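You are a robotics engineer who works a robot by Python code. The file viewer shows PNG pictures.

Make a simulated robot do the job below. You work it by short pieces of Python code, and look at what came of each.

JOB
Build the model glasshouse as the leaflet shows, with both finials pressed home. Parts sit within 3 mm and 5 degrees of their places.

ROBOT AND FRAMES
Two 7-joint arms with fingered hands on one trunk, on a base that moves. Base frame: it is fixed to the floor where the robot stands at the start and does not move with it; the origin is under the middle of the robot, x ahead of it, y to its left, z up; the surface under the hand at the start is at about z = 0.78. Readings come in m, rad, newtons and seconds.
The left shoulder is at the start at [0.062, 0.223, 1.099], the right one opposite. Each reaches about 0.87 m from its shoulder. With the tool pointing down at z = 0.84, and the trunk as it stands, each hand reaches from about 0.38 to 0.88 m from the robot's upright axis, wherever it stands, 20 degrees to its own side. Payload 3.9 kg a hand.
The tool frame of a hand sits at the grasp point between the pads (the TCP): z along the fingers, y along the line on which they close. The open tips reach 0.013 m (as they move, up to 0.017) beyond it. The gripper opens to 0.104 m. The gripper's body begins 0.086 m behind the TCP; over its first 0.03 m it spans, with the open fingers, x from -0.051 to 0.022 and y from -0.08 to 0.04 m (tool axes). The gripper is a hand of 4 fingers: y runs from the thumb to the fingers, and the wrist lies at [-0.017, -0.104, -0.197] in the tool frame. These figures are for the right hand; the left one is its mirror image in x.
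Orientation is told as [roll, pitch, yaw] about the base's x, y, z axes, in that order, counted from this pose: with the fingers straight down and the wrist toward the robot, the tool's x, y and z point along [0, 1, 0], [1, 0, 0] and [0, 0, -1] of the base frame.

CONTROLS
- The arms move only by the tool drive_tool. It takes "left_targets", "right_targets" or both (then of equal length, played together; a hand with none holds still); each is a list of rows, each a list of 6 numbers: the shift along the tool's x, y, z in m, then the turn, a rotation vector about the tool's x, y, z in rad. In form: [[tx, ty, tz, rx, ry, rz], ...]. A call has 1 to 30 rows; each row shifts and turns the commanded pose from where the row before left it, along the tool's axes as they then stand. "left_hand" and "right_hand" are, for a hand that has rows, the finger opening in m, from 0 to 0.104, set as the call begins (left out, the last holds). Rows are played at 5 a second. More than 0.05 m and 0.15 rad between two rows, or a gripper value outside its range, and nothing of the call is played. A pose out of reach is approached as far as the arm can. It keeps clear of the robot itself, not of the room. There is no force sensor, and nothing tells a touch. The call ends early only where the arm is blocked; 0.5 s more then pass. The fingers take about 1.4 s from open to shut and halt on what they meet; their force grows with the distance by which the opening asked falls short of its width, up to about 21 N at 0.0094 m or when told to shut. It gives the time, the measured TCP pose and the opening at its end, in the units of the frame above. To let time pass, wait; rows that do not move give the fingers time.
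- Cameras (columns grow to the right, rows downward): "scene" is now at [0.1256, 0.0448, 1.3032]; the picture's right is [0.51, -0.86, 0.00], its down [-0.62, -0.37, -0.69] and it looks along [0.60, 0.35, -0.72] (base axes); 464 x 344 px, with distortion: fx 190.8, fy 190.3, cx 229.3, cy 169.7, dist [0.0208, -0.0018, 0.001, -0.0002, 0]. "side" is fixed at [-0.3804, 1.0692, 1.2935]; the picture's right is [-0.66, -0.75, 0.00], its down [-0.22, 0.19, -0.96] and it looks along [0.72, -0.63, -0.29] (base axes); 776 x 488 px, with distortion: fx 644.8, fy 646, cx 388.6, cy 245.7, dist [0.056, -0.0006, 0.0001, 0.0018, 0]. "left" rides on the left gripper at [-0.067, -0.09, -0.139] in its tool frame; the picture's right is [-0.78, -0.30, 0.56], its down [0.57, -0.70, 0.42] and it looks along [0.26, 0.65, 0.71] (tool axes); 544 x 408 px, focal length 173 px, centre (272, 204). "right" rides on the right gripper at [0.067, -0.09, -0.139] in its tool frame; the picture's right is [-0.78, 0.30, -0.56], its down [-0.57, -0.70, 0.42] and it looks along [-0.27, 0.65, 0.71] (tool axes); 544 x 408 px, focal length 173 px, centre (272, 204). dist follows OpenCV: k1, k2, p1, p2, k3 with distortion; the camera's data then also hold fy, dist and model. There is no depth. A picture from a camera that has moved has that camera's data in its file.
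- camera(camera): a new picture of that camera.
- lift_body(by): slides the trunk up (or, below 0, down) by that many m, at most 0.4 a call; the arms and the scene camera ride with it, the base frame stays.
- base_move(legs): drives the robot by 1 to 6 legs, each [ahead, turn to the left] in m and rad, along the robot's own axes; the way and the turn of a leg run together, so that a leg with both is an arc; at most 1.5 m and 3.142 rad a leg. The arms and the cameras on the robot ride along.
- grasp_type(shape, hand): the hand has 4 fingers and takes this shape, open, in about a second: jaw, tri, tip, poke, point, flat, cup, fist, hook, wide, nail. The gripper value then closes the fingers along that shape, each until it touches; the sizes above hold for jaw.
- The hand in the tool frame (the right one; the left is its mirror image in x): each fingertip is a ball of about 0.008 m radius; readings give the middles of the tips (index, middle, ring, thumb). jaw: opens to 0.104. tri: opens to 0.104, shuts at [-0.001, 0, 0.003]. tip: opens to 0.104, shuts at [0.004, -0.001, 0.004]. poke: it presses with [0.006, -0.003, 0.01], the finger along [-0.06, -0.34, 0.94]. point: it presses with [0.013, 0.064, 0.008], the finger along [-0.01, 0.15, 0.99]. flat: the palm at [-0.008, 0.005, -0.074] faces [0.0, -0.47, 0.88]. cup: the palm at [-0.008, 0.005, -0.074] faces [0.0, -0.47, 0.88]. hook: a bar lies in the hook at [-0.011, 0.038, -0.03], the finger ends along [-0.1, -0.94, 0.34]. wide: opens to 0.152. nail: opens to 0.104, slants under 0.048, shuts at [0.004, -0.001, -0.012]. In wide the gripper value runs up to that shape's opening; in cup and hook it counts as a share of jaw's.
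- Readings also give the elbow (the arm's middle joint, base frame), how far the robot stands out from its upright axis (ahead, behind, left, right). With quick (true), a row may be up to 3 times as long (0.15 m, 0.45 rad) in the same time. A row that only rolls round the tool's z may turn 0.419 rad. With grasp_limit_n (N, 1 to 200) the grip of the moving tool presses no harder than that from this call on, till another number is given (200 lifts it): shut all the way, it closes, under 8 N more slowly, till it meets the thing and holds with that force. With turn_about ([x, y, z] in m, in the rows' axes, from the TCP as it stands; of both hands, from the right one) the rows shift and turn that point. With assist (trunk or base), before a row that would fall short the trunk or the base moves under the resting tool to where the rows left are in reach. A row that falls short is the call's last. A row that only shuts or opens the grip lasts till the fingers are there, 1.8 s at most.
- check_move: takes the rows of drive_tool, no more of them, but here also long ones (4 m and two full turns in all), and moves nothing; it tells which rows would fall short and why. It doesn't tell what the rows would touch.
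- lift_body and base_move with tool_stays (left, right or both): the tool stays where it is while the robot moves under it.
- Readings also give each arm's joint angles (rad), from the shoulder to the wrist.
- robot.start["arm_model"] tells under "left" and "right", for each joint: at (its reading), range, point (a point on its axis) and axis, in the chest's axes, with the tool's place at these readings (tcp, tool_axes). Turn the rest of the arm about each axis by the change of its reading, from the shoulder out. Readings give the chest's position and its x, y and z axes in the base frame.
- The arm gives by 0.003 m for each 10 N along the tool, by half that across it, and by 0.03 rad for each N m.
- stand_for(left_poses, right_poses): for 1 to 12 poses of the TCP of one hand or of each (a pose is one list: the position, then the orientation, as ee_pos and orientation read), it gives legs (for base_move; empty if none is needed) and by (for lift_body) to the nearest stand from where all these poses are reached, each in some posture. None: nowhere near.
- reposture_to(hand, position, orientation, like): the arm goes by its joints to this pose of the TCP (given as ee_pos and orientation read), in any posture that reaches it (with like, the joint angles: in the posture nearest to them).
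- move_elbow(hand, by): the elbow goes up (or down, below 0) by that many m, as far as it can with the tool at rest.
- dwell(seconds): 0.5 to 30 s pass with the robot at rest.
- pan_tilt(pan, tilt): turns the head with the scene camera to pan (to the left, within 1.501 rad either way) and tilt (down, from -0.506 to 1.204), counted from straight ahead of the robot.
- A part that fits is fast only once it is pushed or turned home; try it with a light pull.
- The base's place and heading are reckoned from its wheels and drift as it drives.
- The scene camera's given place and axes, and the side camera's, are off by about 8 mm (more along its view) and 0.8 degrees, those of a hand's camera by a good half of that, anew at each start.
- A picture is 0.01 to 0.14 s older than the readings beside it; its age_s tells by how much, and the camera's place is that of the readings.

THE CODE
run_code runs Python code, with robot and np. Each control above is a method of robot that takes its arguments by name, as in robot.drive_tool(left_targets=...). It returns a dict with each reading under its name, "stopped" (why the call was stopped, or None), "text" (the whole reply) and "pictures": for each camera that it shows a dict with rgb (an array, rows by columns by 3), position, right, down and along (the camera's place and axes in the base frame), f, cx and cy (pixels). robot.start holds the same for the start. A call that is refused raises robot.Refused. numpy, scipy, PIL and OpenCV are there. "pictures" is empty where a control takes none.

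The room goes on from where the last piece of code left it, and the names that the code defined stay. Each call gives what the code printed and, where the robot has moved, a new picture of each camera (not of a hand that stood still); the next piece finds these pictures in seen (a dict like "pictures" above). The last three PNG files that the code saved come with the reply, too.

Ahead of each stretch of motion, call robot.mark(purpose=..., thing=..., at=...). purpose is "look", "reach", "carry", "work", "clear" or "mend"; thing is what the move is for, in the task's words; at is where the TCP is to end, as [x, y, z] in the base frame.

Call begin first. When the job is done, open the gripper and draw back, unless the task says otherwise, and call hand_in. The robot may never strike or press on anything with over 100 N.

Request:
begin()

```text
The code runs in /workdir/runs/start0.
clock: 0.0
left_ee_pos: [0.3298, 0.4876, 1.0602]
left_orientation: [0.0, 0.0, -0.001]
left_grip_width: 0.1035
left_shape: jaw
left_fingertips: [[-0.0123, 0.0587, 0.0023], [0.0103, 0.0604, 0.0039], [0.0354, 0.0605, -0.0003], [-0.0003, -0.0602, 0.0006]]
left_joint angles: [-0.408, 1.049, 1.197, 2.327, 1.538, -1.796, 0.209]
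left_elbow: [-0.0044, 0.4844, 0.9894]
right_ee_pos: [0.5049, 0.0185, 1.0344]
right_orientation: [0.0, 0.0, -0.001]
right_grip_width: 0.1035
right_shape: jaw
right_fingertips: [[0.0119, 0.0591, 0.0036], [-0.0112, 0.06, 0.0044], [-0.0347, 0.0597, 0.001], [0.0001, -0.0605, 0.0009]]
right_joint angles: [1.595, 0.845, -1.018, 1.822, -1.95, 1.646, -1.887]
right_elbow: [0.3473, -0.3336, 1.1779]
trunk travel left (down, up): [-0.55, 0.39]
robot x, y, heading: [0.0016, 0.0017, -0.001]
stands out: [0.582, 0.235, 0.546, 0.398]
chest position: [0.0008, 0.0005, 1.0968]
chest axes: [[1.0, 0.0, -0.0001], [0.0, 1.0, -0.0001], [0.0001, 0.0001, 1.0]]
head pan, tilt: [0.534, 0.805]
at 0 s; pictures: scene, right, left, side
```

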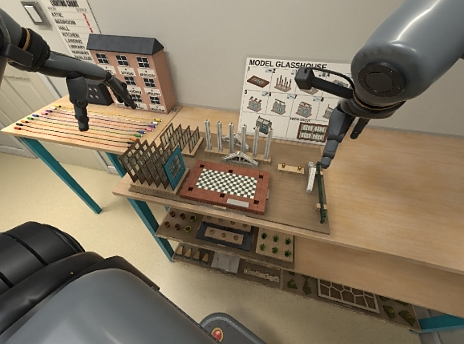

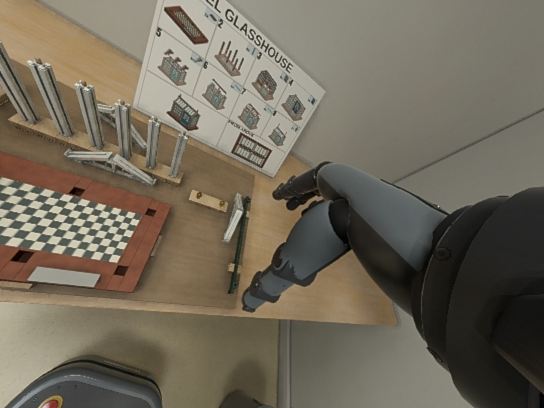

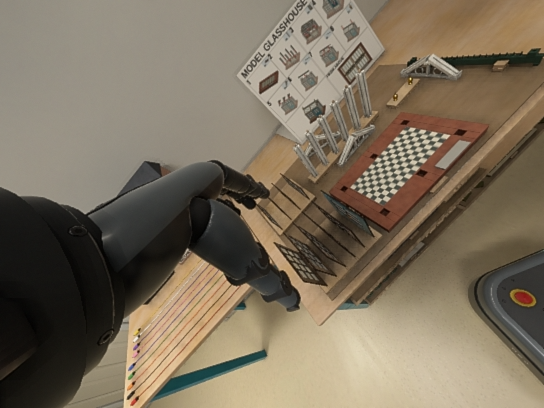

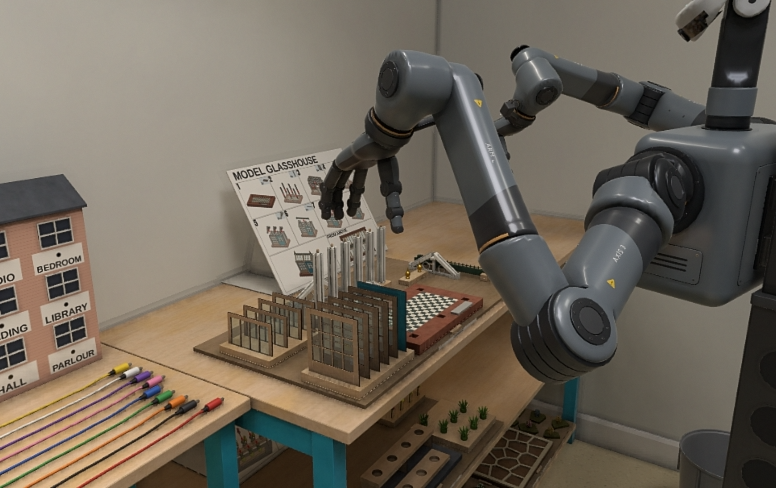

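```python
from PIL import Image
import cv2, os
print(robot.start.keys())
P=robot.start['pictures']
for k,v in P.items():
    print(k,{a:(b if a!='rgb' else b.shape) for a,b in v.items()})
def crop(p,box,s,name):
    im=Image.fromarray(p['rgb'] if isinstance(p,dict) else p).crop(box)
    im=im.resize((im.width*s,im.height*s),Image.LANCZOS); im.save(name)
crop(P['right'],(120,0,340,190),6,'a.png')
crop(P['scene'],(100,40,360,250),5,'b.png')
crop(P['side'],(180,130,520,420),4,'c.png')
print(robot.start['arm_model'])
```

```text
dict_keys(['stopped', 'text', 'clock', 'left_ee_pos', 'left_orientation', 'left_grip_width', 'left_shape', 'left_fingertips', 'left_joint angles', 'left_elbow', 'right_ee_pos', 'right_orientation', 'right_grip_width', 'right_shape', 'right_fingertips', 'right_joint angles', 'right_elbow', 'trunk travel left (down, up)', 'robot x, y, heading', 'stands out', 'chest position', 'chest axes', 'head pan, tilt', 'pictures', 'arm_model'])
scene {'position': array([0.1256, 0.0448, 1.3032]), 'right': array([ 5.092e-01, -8.606e-01,  1.000e-04]), 'down': array([-0.6205, -0.3672, -0.6929]), 'along': array([ 0.5963,  0.3528, -0.721 ]), 'f': 190.8, 'cx': 229.3, 'cy': 169.7, 'fy': 190.3, 'dist': array([ 0.0208, -0.0018,  0.001 , -0.0002,  0.    ]), 'model': 'radial', 'age_s': 0.03, 'rgb': (344, 464, 3)}
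right {'position': array([0.4171, 0.0863, 1.1748]), 'right': array([ 0.2953, -0.7752,  0.5585]), 'down': array([-0.7023, -0.5725, -0.4233]), 'along': array([ 0.6478, -0.2673, -0.7134]), 'f': 173.1, 'cx': 272.0, 'cy': 204.0, 'age_s': 0.045, 'rgb': (408, 544, 3)}
left {'position': array([0.2401, 0.4197, 1.1999]), 'right': array([-0.296 , -0.7763, -0.5566]), 'down': array([-0.7015,  0.5722, -0.4248]), 'along': array([ 0.6482,  0.2648, -0.714 ]), 'f': 173.1, 'cx': 272.0, 'cy': 204.0, 'age_s': 0.015, 'rgb': (408, 544, 3)}
side {'position': array([-0.3804,  1.0692,  1.2935]), 'right': array([-0.6608, -0.7506,  0.    ]), 'down': array([-0.216 ,  0.1901, -0.9577]), 'along': array([ 0.7188, -0.6328, -0.2877]), 'f': 644.8, 'cx': 388.6, 'cy': 245.7, 'fy': 646.0, 'dist': array([ 0.056 , -0.0006,  0.0001,  0.0018,  0.    ]), 'model': 'radial', 'age_s': 0.043, 'rgb': (488, 776, 3)}
{'left': {'at': [-0.40911, 1.04947, 1.1966, 2.32722, 1.53816, -1.79577, 0.20979], 'range': [[-1.15192, 2.96706], [-0.40143, 2.56563], [-2.56563, 2.56563], [0.03491, 2.51327], [-2.86234, 2.86234], [-2.00713, 2.00713], [-3.00197, 3.00197]], 'point': [[0.0699, 0.1534, 0.0001], [0.0617, 0.2224, 0.0017], [0.0364, 0.2961, -0.0365], [-0.005, 0.4836, -0.1072], [0.0691, 0.4905, -0.022], [0.2247, 0.5036, 0.16], [0.2578, 0.5035, 0.116]], 'axis': [[0.0, -0.9553, -0.2957], [0.9175, 0.1176, -0.3799], [0.2911, -0.8494, 0.4402], [0.7551, -0.0786, -0.6509], [-0.6271, 0.2033, -0.752], [-0.1667, -0.978, -0.1253], [-0.6019, 0.0002, 0.7986]], 'slides': [False, False, False, False, False, False, False], 'tcp': [0.3291, 0.4867, -0.0366], 'tool_axes': [[0.0004, 1.0, 0.0], [1.0, -0.0004, 0.0001], [0.0001, 0.0, -1.0]]}, 'right': {'at': [1.5961, 0.84491, -1.017, 1.8216, -1.94953, 1.64532, -1.88583], 'range': [[-1.15192, 2.96706], [-0.40143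, 2.56563], [-2.56563, 2.56563], [0.03491, 2.51327], [-2.86234, 2.86234], [-2.00713, 2.00713], [-3.00197, 3.00197]], 'point': [[0.0699, -0.1537, 0.0001], [0.0904, -0.217, 0.0202], [0.1646, -0.2594, 0.0353], [0.3503, -0.3329, 0.0793], [0.4002, -0.2373, 0.1133], [0.4002, 0.0015, 0.135], [0.4333, 0.0015, 0.0911]], 'axis': [[0.0, -0.9554, 0.2954], [0.0254, -0.2953, -0.9551], [0.8549, -0.4889, 0.1739], [-0.2941, -0.1805, 0.9386], [0.2018, 0.9481, 0.2456], [-0.7592, 0.3099, -0.5724], [0.602, 0.0001, -0.7985]], 'slides': [False, False, False, False, False, False, False], 'tcp': [0.5047, 0.0183, -0.0615], 'tool_axes': [[-0.0001, 1.0, 0.0], [1.0, 0.0001, 0.0002], [0.0002, 0.0, -1.0]]}}
at 0 s; pictures: a.png, b.png, c.png
```

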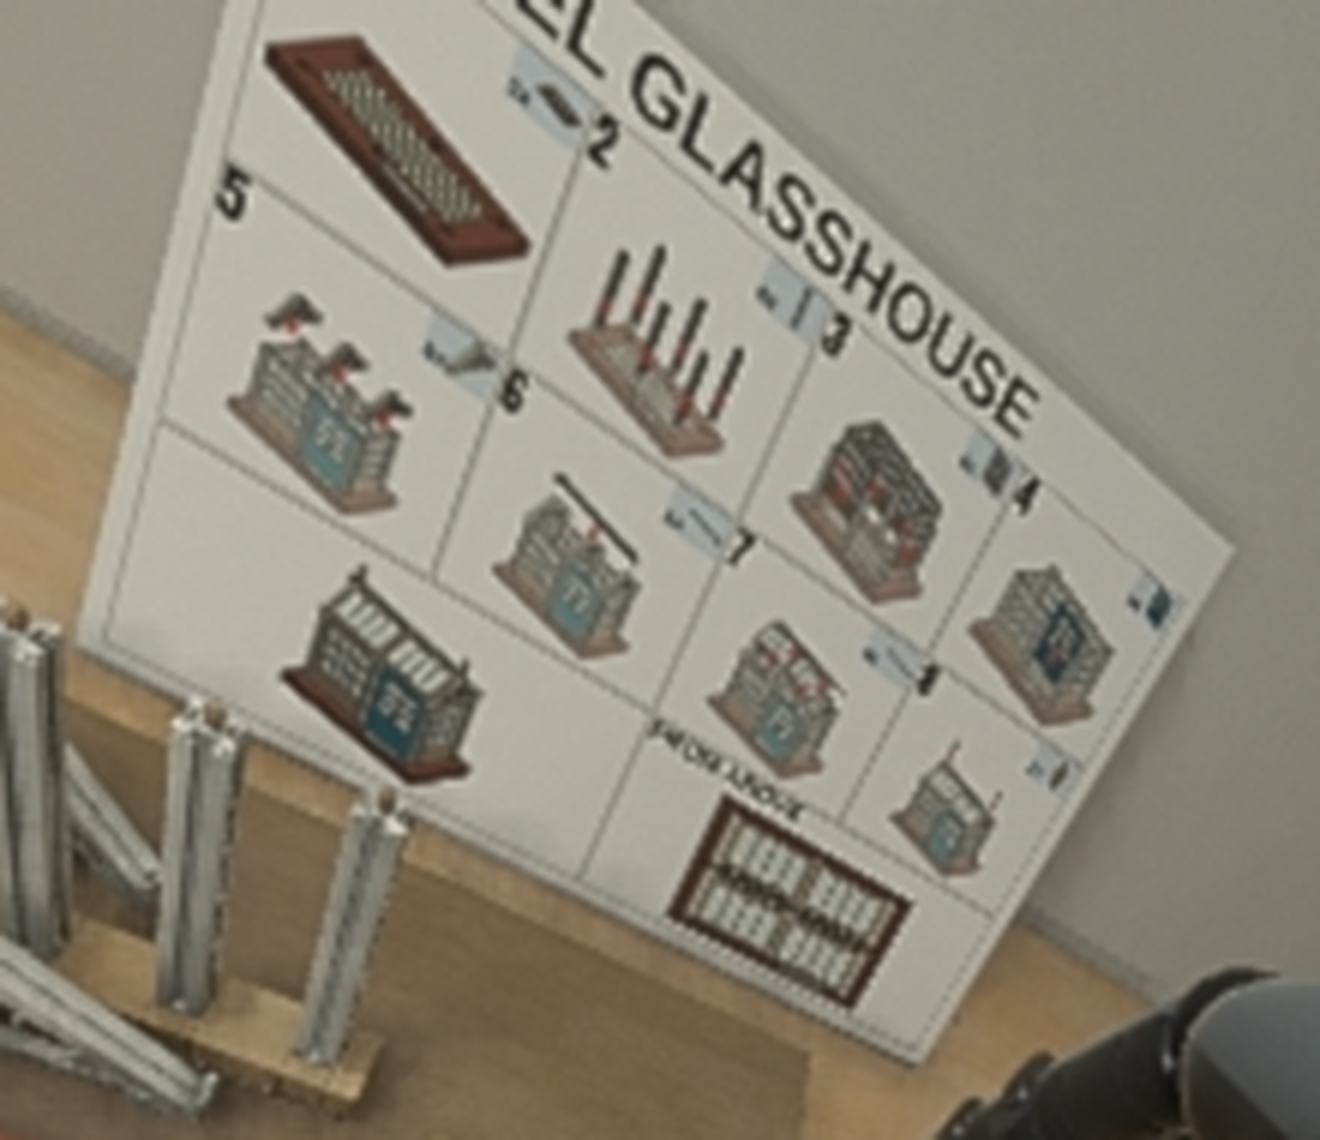

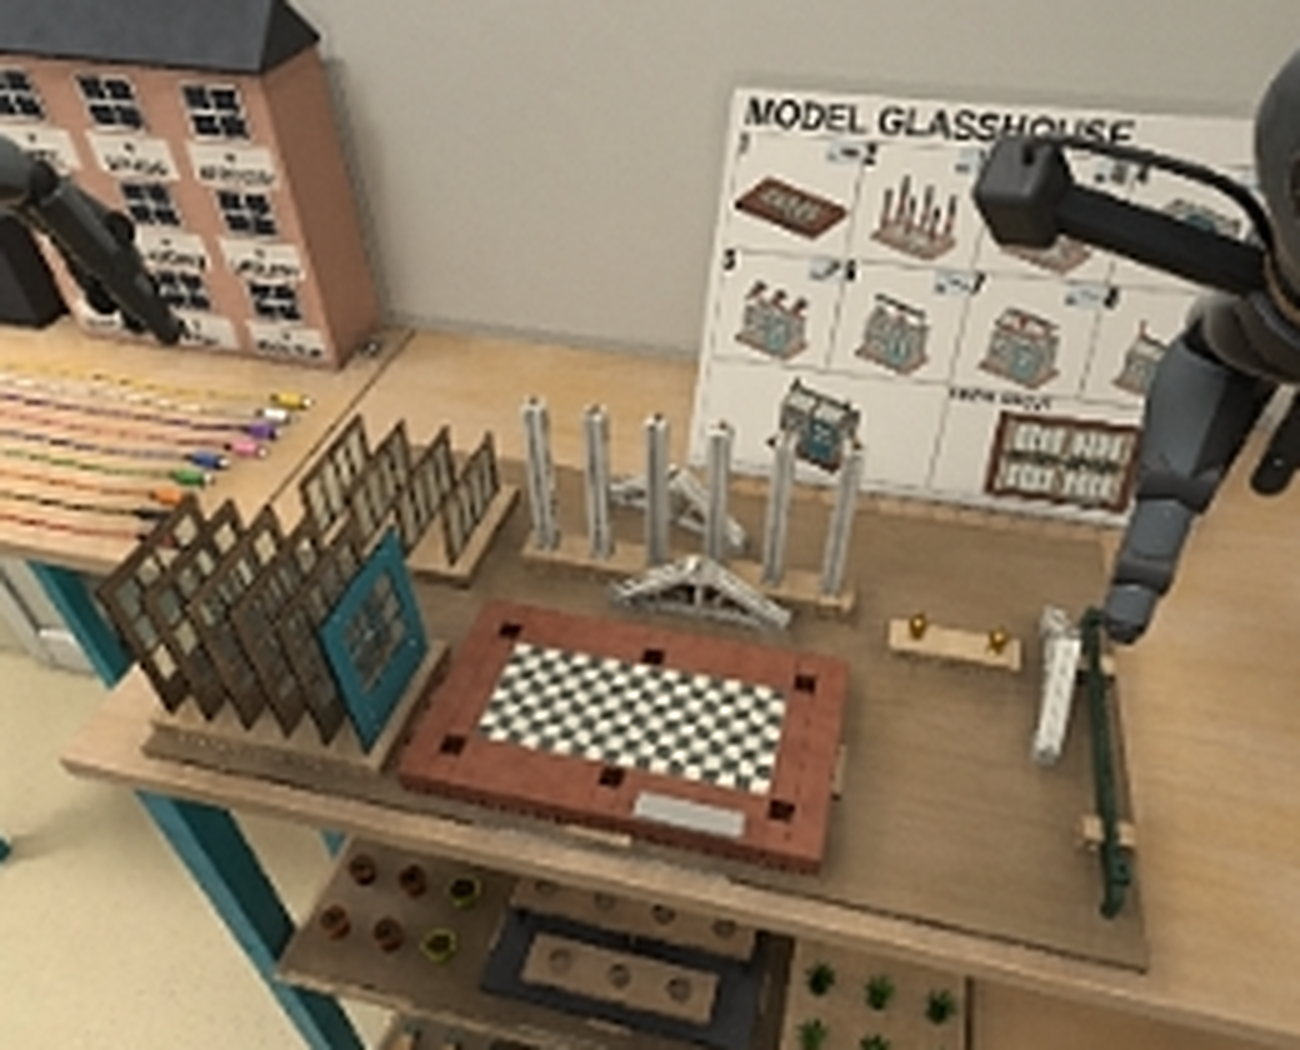

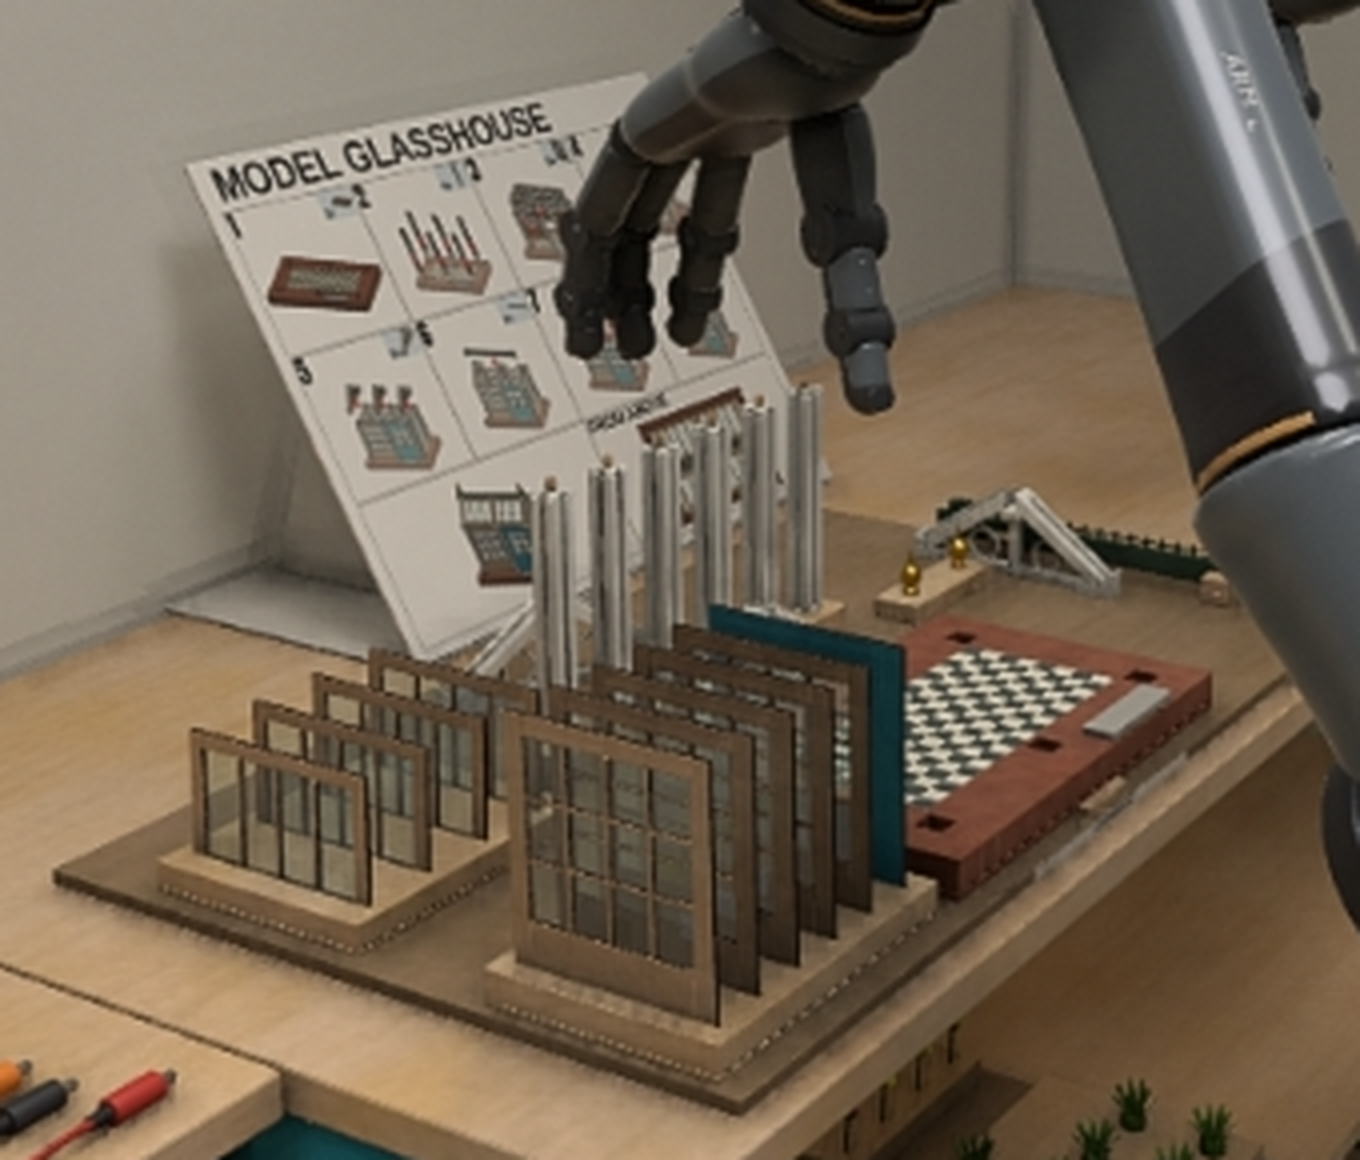

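```python
from scipy.spatial.transform import Rotation as Rot
from PIL import ImageDraw
np.set_printoptions(precision=4,suppress=True,linewidth=160)
def camR(p):
    R=np.array([p['right'],p['down'],p['along']],float)
    U,_,Vt=np.linalg.svd(R); return U@Vt
def proj(p,X):
    X=np.atleast_2d(np.array(X,float)); c=(X-p['position'])@camR(p).T
    x=c[:,0]/c[:,2]; y=c[:,1]/c[:,2]
    if 'dist' in p:
        k1,k2,p1,p2,k3=p['dist']; r2=x*x+y*y; d=1+k1*r2+k2*r2*r2+k3*r2**3
        x,y=x*d+2*p1*x*y+p2*(r2+2*x*x), y*d+p1*(r2+2*y*y)+2*p2*x*y
    return np.stack([p['f']*x+p['cx'],p.get('fy',p['f'])*y+p['cy']],1)
def ray(p,uv):
    uv=np.atleast_2d(np.array(uv,float))
    K=np.array([[p['f'],0,p['cx']],[0,p.get('fy',p['f']),p['cy']],[0,0,1]])
    n=cv2.undistortPoints(uv.reshape(-1,1,2),K,np.array(p.get('dist',np.zeros(5)),float)).reshape(-1,2)
    d=np.c_[n,np.ones(len(n))]@camR(p)
    return d/np.linalg.norm(d,axis=1,keepdims=True)
def onz(p,uv,z):
    d=ray(p,uv); t=(z-p['position'][2])/d[:,2]; return p['position']+d*t[:,None]
def tri(obs):
    A=np.zeros((3,3)); b=np.zeros(3)
    for p,uv in obs:
        d=ray(p,uv)[0]; M=np.eye(3)-np.outer(d,d); A+=M; b+=M@p['position']
    X=np.linalg.solve(A,b)
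    return X,[np.round(proj(p,X)[0]-uv,1) for p,uv in obs]
def planeview(p,o,eu,ev,W,H,res):
    u,v=np.meshgrid(np.arange(W),np.arange(H))
    X=np.array(o)+u.reshape(-1,1)*res*np.array(eu)+v.reshape(-1,1)*res*np.array(ev)
    q=proj(p,X).astype(np.float32)
    q[((X-p['position'])@camR(p)[2])<0.01]=-100
    return cv2.remap(p['rgb'],q[:,0].reshape(H,W),q[:,1].reshape(H,W),cv2.INTER_CUBIC)
def topview(p,z,x0,x1,y0,y1,res=0.001,name=None,grid=0.05):
    W=int((y1-y0)/res);H=int((x1-x0)/res)
    im=Image.fromarray(planeview(p,[x1,y1,z],[0,-1,0],[-1,0,0],W,H,res)); d=ImageDraw.Draw(im)
    for x in np.arange(np.ceil(x0/grid)*grid,x1,grid):
        v=(x1-x)/res; d.line([(0,v),(12,v)],fill=(255,255,0)); d.text((14,v-5),'%.3f'%x,fill=(255,255,0))
        for y in np.arange(np.ceil(y0/grid)*grid,y1,grid):
            u=(y1-y)/res; d.line([(u-2,v),(u+2,v)],fill=(0,255,255)); d.line([(u,v-2),(u,v+2)],fill=(0,255,255))
    for y in np.arange(np.ceil(y0/grid)*grid,y1,grid):
        u=(y1-y)/res; d.line([(u,0),(u,12)],fill=(255,255,0)); d.text((u-12,14),'%.3f'%y,fill=(255,255,0))
    if name: im.save(name)
    return im
topview(P['scene'],0.80,0.2,1.0,-0.2,0.8,0.0008,'a.png')
topview(P['right'],0.80,0.2,1.0,-0.2,0.8,0.0008,'b.png')
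topview(P['left'],0.80,0.2,1.0,-0.2,0.8,0.0008,'c.png')
```

```text
at 0 s; pictures: a.png, b.png, c.png
```

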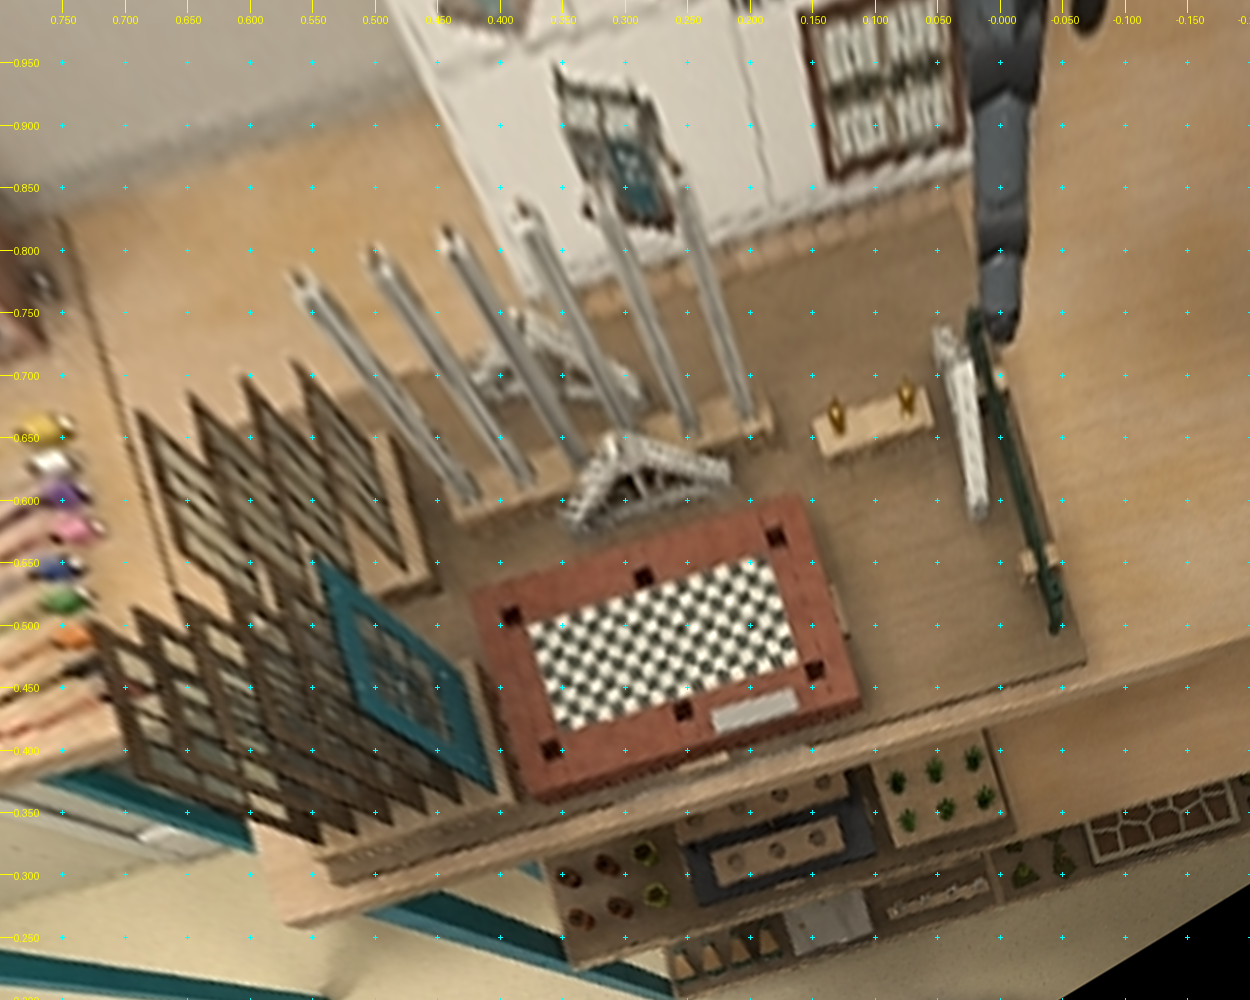

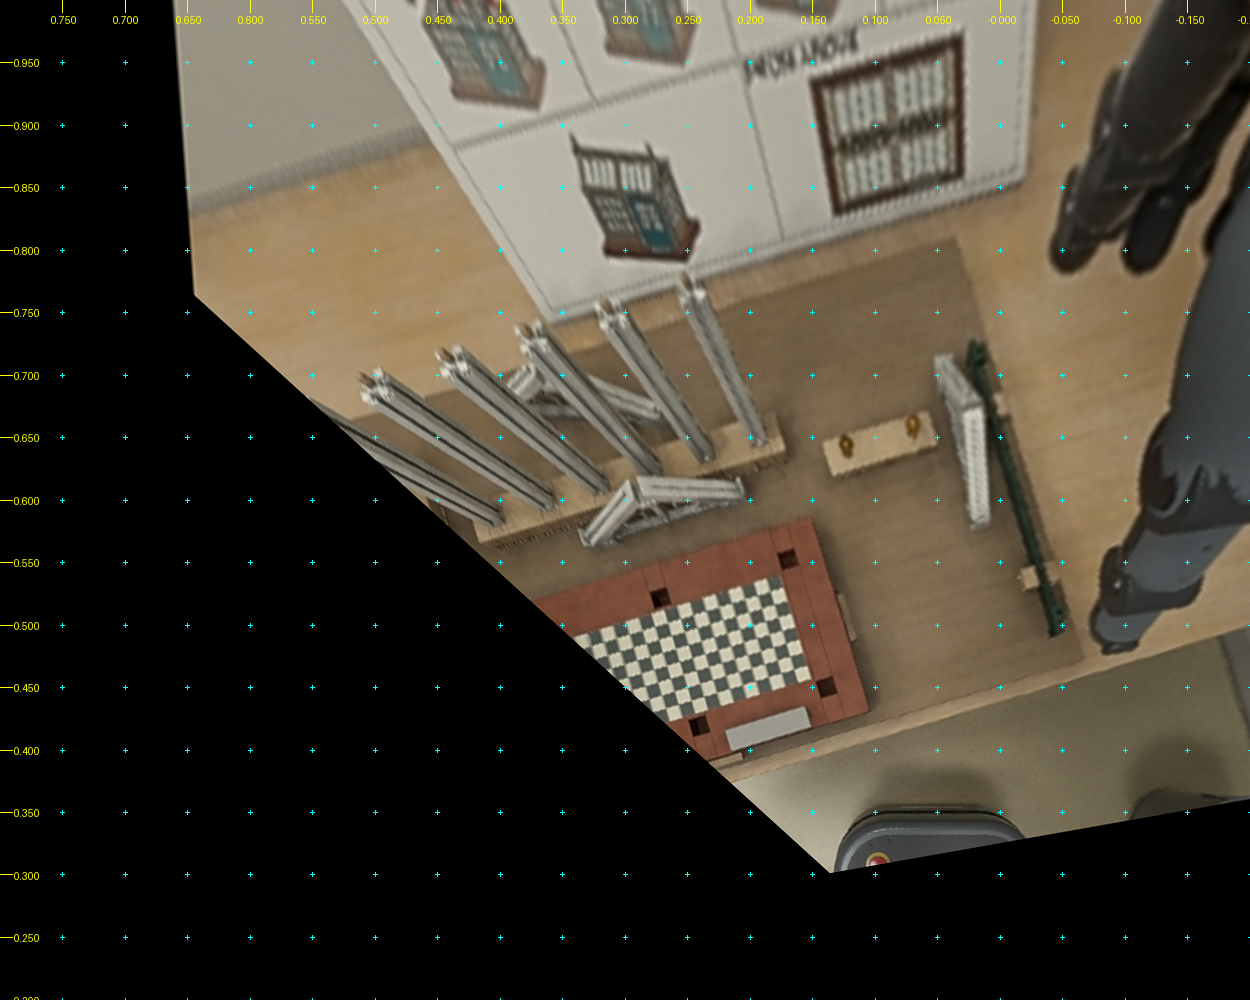

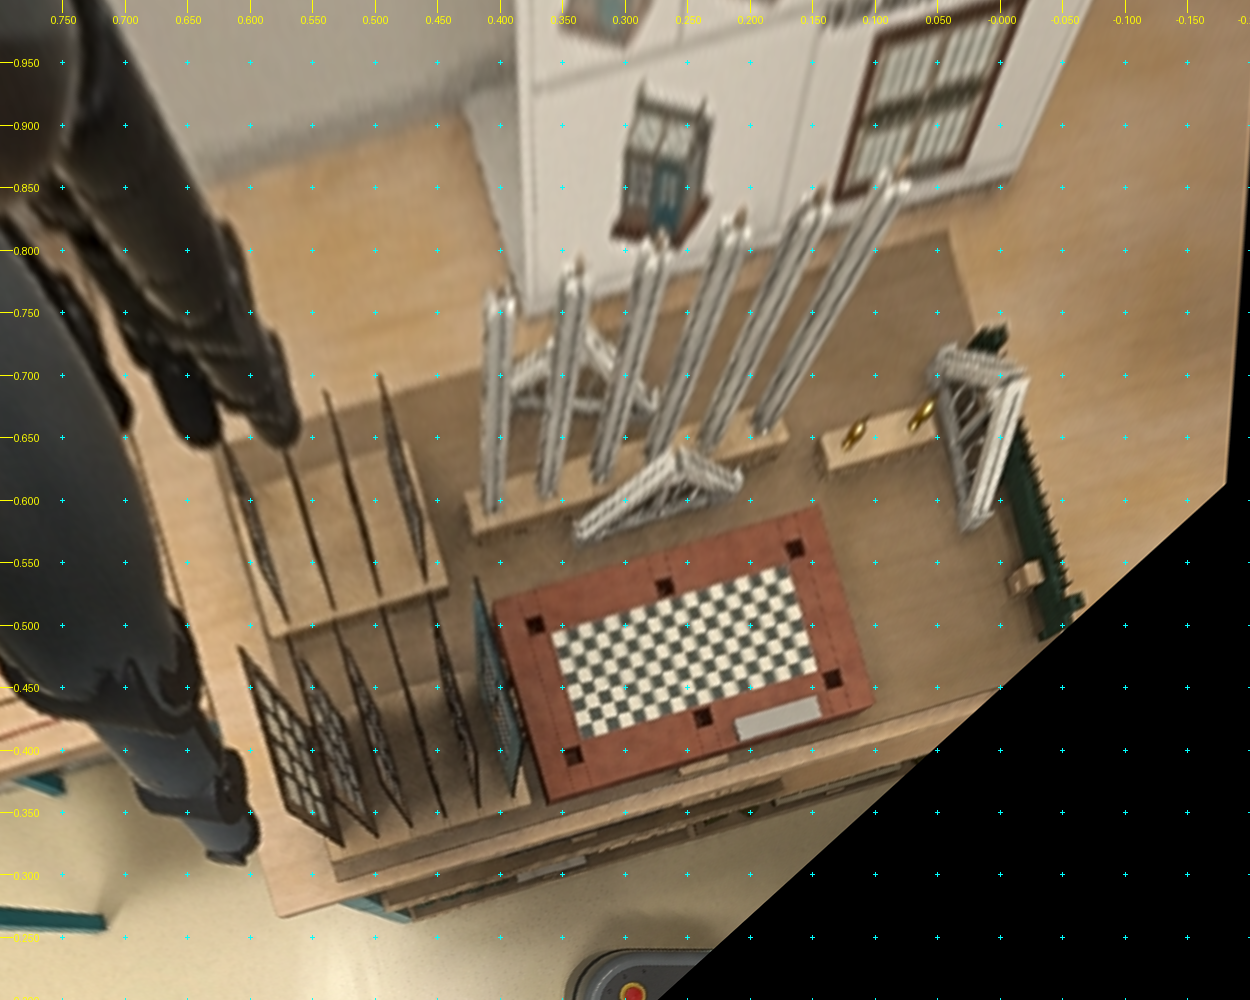

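```python
import time
def snap(cam,n=6):
    acc=[];ps=[]
    for i in range(n):
        r=robot.camera(camera=cam); p=r['pictures'][cam]; acc.append(p['rgb'].astype(np.float32)); ps.append(p)
    q=dict(ps[-1]); q['rgbf']=np.mean(acc,0); q['rgb']=np.clip(q['rgbf']+0.5,0,255).astype(np.uint8)
    q['noise']=float(np.std(acc,0).mean()); q['r']={k:v for k,v in r.items() if k!='pictures'}
    q['posspread']=np.ptp([p['position'] for p in ps],axis=0)
    return q
t=time.time()
S0={c:snap(c,8) for c in ['scene','left','right','side']}
print(time.time()-t)
for c in S0: print(c,S0[c]['noise'],S0[c]['position'],S0[c]['posspread'])
print(S0['side']['r'])
crop(S0['side'],(300,210,500,360),7,'a.png')
crop(S0['right'],(0,30,270,310),5,'b.png')
crop(S0['left'],(240,30,544,320),5,'c.png')
```

```text
14.13969373703003
scene 0.746616542339325 [0.1256 0.0448 1.3032] [0. 0. 0.]
left 6.152275562286377 [0.2401 0.4197 1.1999] [0. 0. 0.]
right 3.8994500637054443 [0.4171 0.0863 1.1748] [0. 0. 0.]
side 0.6903981566429138 [-0.3804  1.0692  1.2935] [0. 0. 0.]
{'stopped': None, 'text': 'taken', 'taken': ''}
at 0 s; pictures: a.png, b.png, c.png
```

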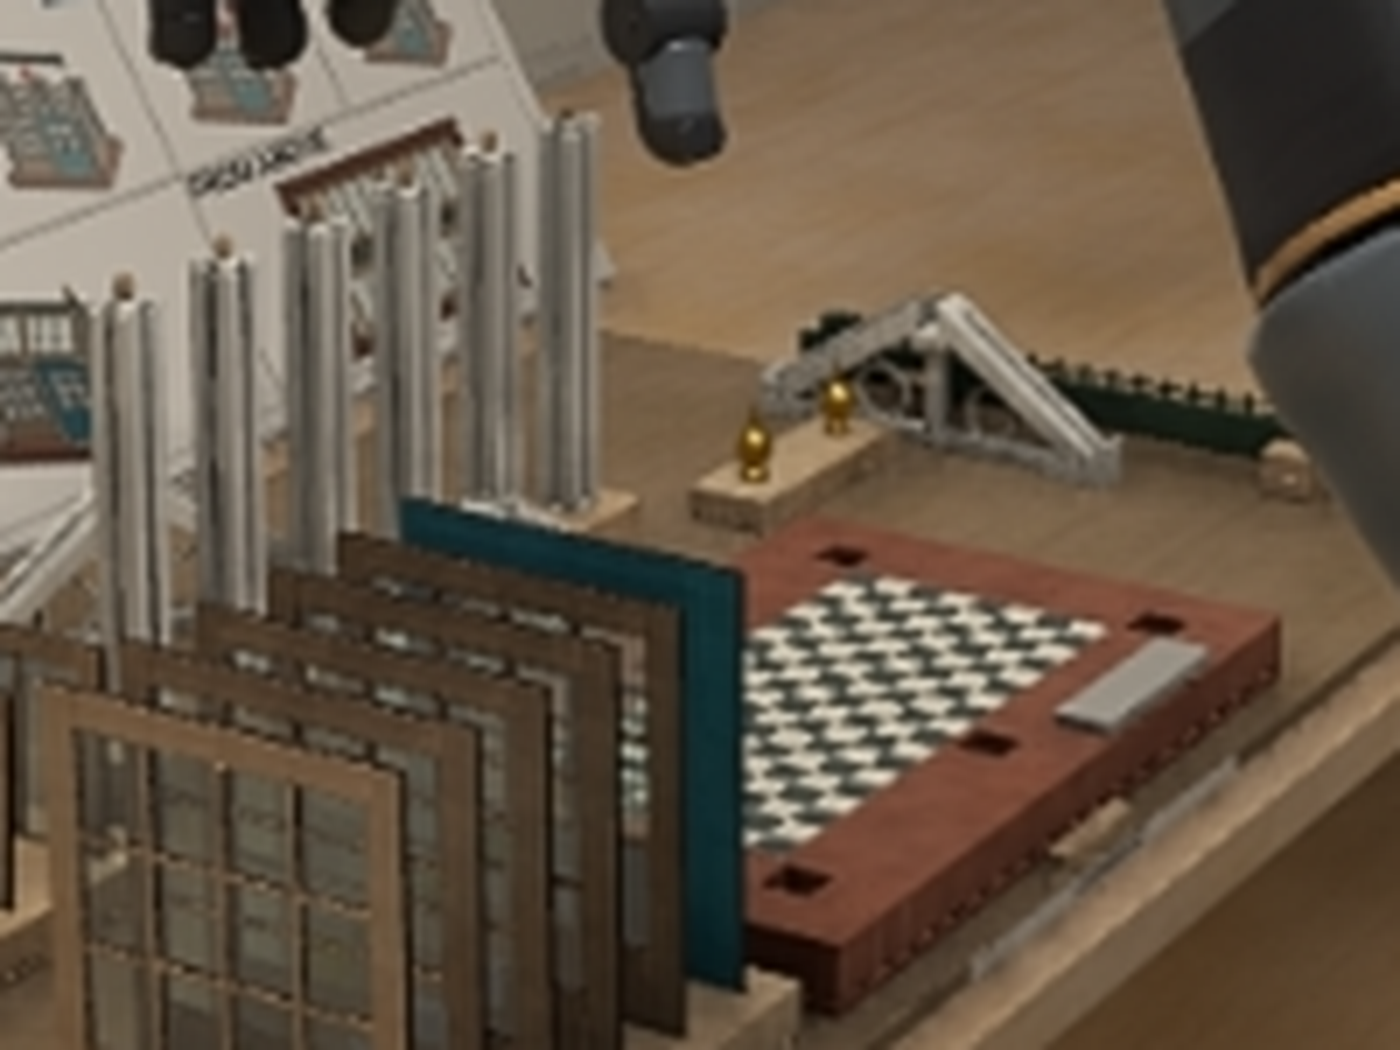

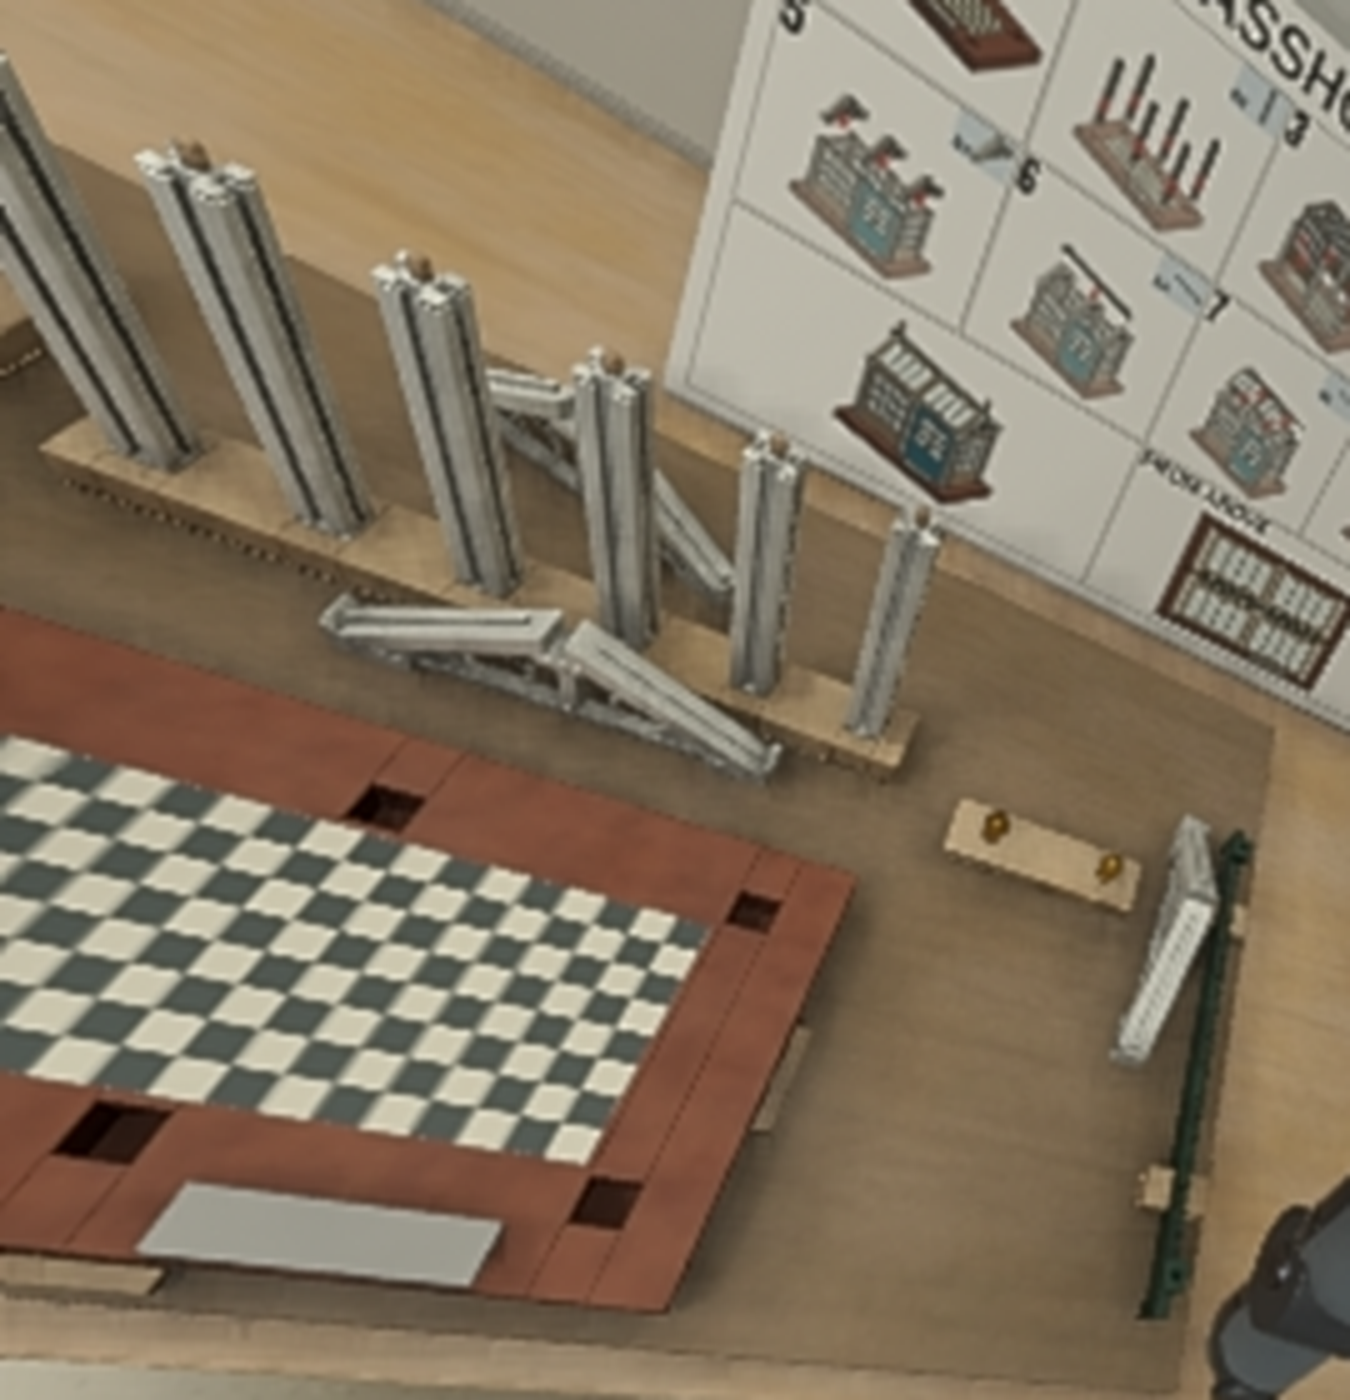

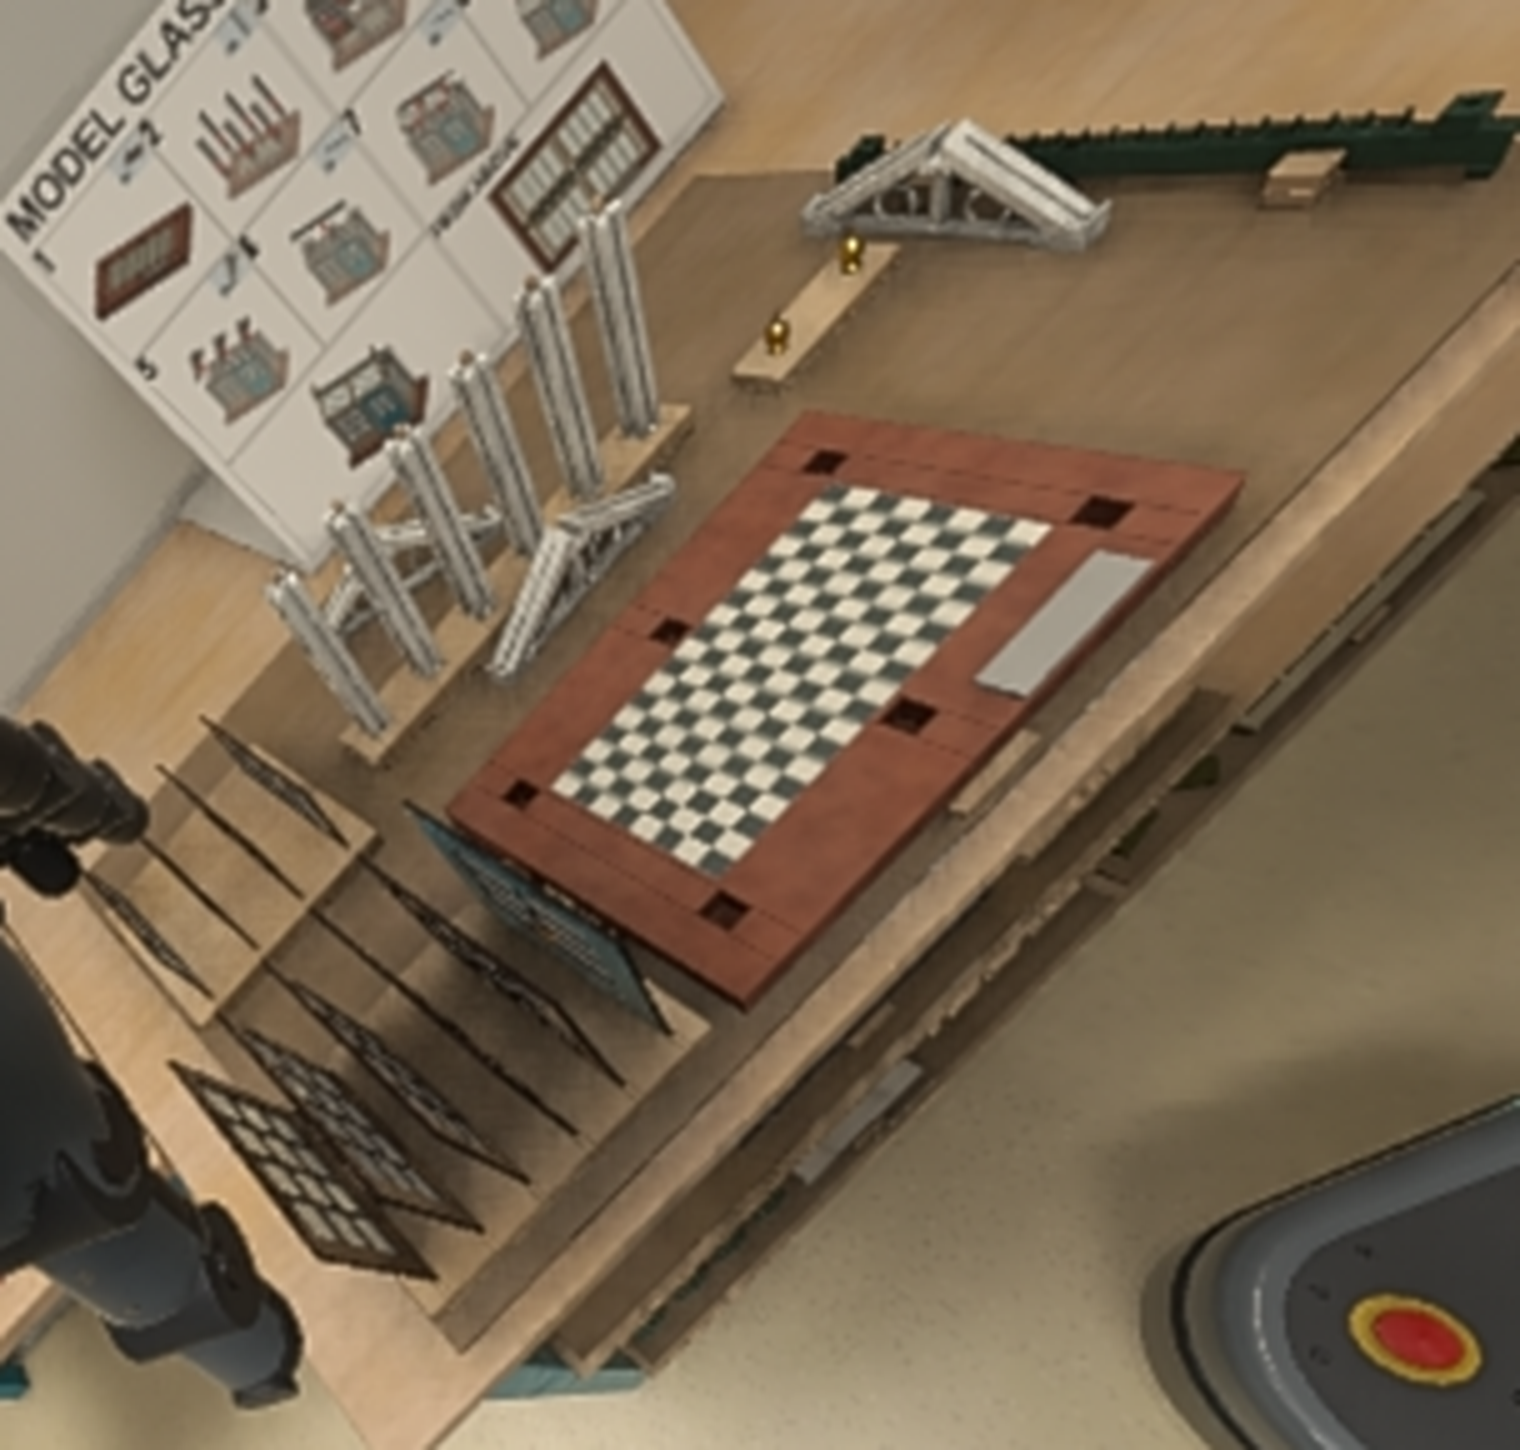

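```python
def zoom(p,box,s,name=None,marks=None,lines=None,tick=10,gain=1.0,interp=cv2.INTER_CUBIC,gamma=1.0):
    a=p['rgbf'] if 'rgbf' in p else p['rgb'].astype(np.float32)
    x0,y0,x1,y1=box; W=int((x1-x0)*s);H=int((y1-y0)*s)
    u,v=np.meshgrid(x0+np.arange(W)/s,y0+np.arange(H)/s)
    im=cv2.remap(a,u.astype(np.float32),v.astype(np.float32),interp)
    im=Image.fromarray(np.clip(255*(np.clip(im*gain,0,255)/255)**gamma,0,255).astype(np.uint8)); d=ImageDraw.Draw(im)
    if tick:
        for x in range(int(np.ceil(x0/tick))*tick,int(x1),tick):
            d.line([((x-x0)*s,0),((x-x0)*s,8)],fill=(255,255,0)); d.text(((x-x0)*s-8,9),str(x),fill=(255,255,0))
        for y in range(int(np.ceil(y0/tick))*tick,int(y1),tick):
            d.line([(0,(y-y0)*s),(8,(y-y0)*s)],fill=(255,255,0)); d.text((10,(y-y0)*s-5),str(y),fill=(255,255,0))
    if marks is not None:
        for q in np.atleast_2d(marks):
            a_,b_=(q[0]-x0)*s,(q[1]-y0)*s; d.line([(a_-4,b_),(a_+4,b_)],fill=(255,0,255)); d.line([(a_,b_-4),(a_,b_+4)],fill=(255,0,255))
    if lines is not None:
        for L in lines:
            col=(0,255,0)
            if isinstance(L,tuple): L,col=L
            q=(proj(p,L)-[x0,y0])*s; d.line([tuple(z) for z in q],fill=col,width=1)
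    if name: im.save(name)
    return im
def tile(ims,name,cols=2):
    w=max(i.width for i in ims);h=max(i.height for i in ims); rows=(len(ims)+cols-1)//cols
    o=Image.new('RGB',(w*cols,h*rows))
    for k,i in enumerate(ims): o.paste(i,((k%cols)*w,(k//cols)*h))
    o.save(name)
PL=np.array([0.475,0.252,0.80,np.radians(16.5)])
def Rz(a): return np.array([[np.cos(a),-np.sin(a),0],[np.sin(a),np.cos(a),0],[0,0,1]])
def T2W(X,pl=None):
    pl=PL if pl is None else pl
    return np.array(X,float)@Rz(pl[3]).T+pl[:3]
def W2T(X,pl=None):
    pl=PL if pl is None else pl
    return (np.array(X,float)-pl[:3])@Rz(pl[3])
def tview(p,z,u0,u1,v0,v1,res=0.00025,grid=0.01,lines=None,lab=2):
    W=int((v1-v0)/res);H=int((u1-u0)/res); R=Rz(PL[3])
    im=Image.fromarray(planeview(p,T2W([u1,v1,z]),-R[:,1],-R[:,0],W,H,res)); d=ImageDraw.Draw(im)
    for k in range(int(np.ceil(u0/grid)),int(np.floor(u1/grid))+1):
        y=(u1-k*grid)/res; d.line([(0,y),(8,y)],fill=(255,255,0))
        if k%lab==0: d.text((10,y-5),'%d'%round(k*grid*1000),fill=(255,255,0))
    for k in range(int(np.ceil(v0/grid)),int(np.floor(v1/grid))+1):
        x=(v1-k*grid)/res; d.line([(x,0),(x,8)],fill=(255,255,0))
        if k%lab==0: d.text((x-8,10),'%d'%round(k*grid*1000),fill=(255,255,0))
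    if lines:
        for L in lines: d.line([((v1-q[1])/res,(u1-q[0])/res) for q in L],fill=(0,255,0))
    return im
tile([tview(S0[c],0,-0.11,0.11,-0.17,0.17,0.0004) for c in S0],'a.png')
```

```text
at 0 s; pictures: a.png
```

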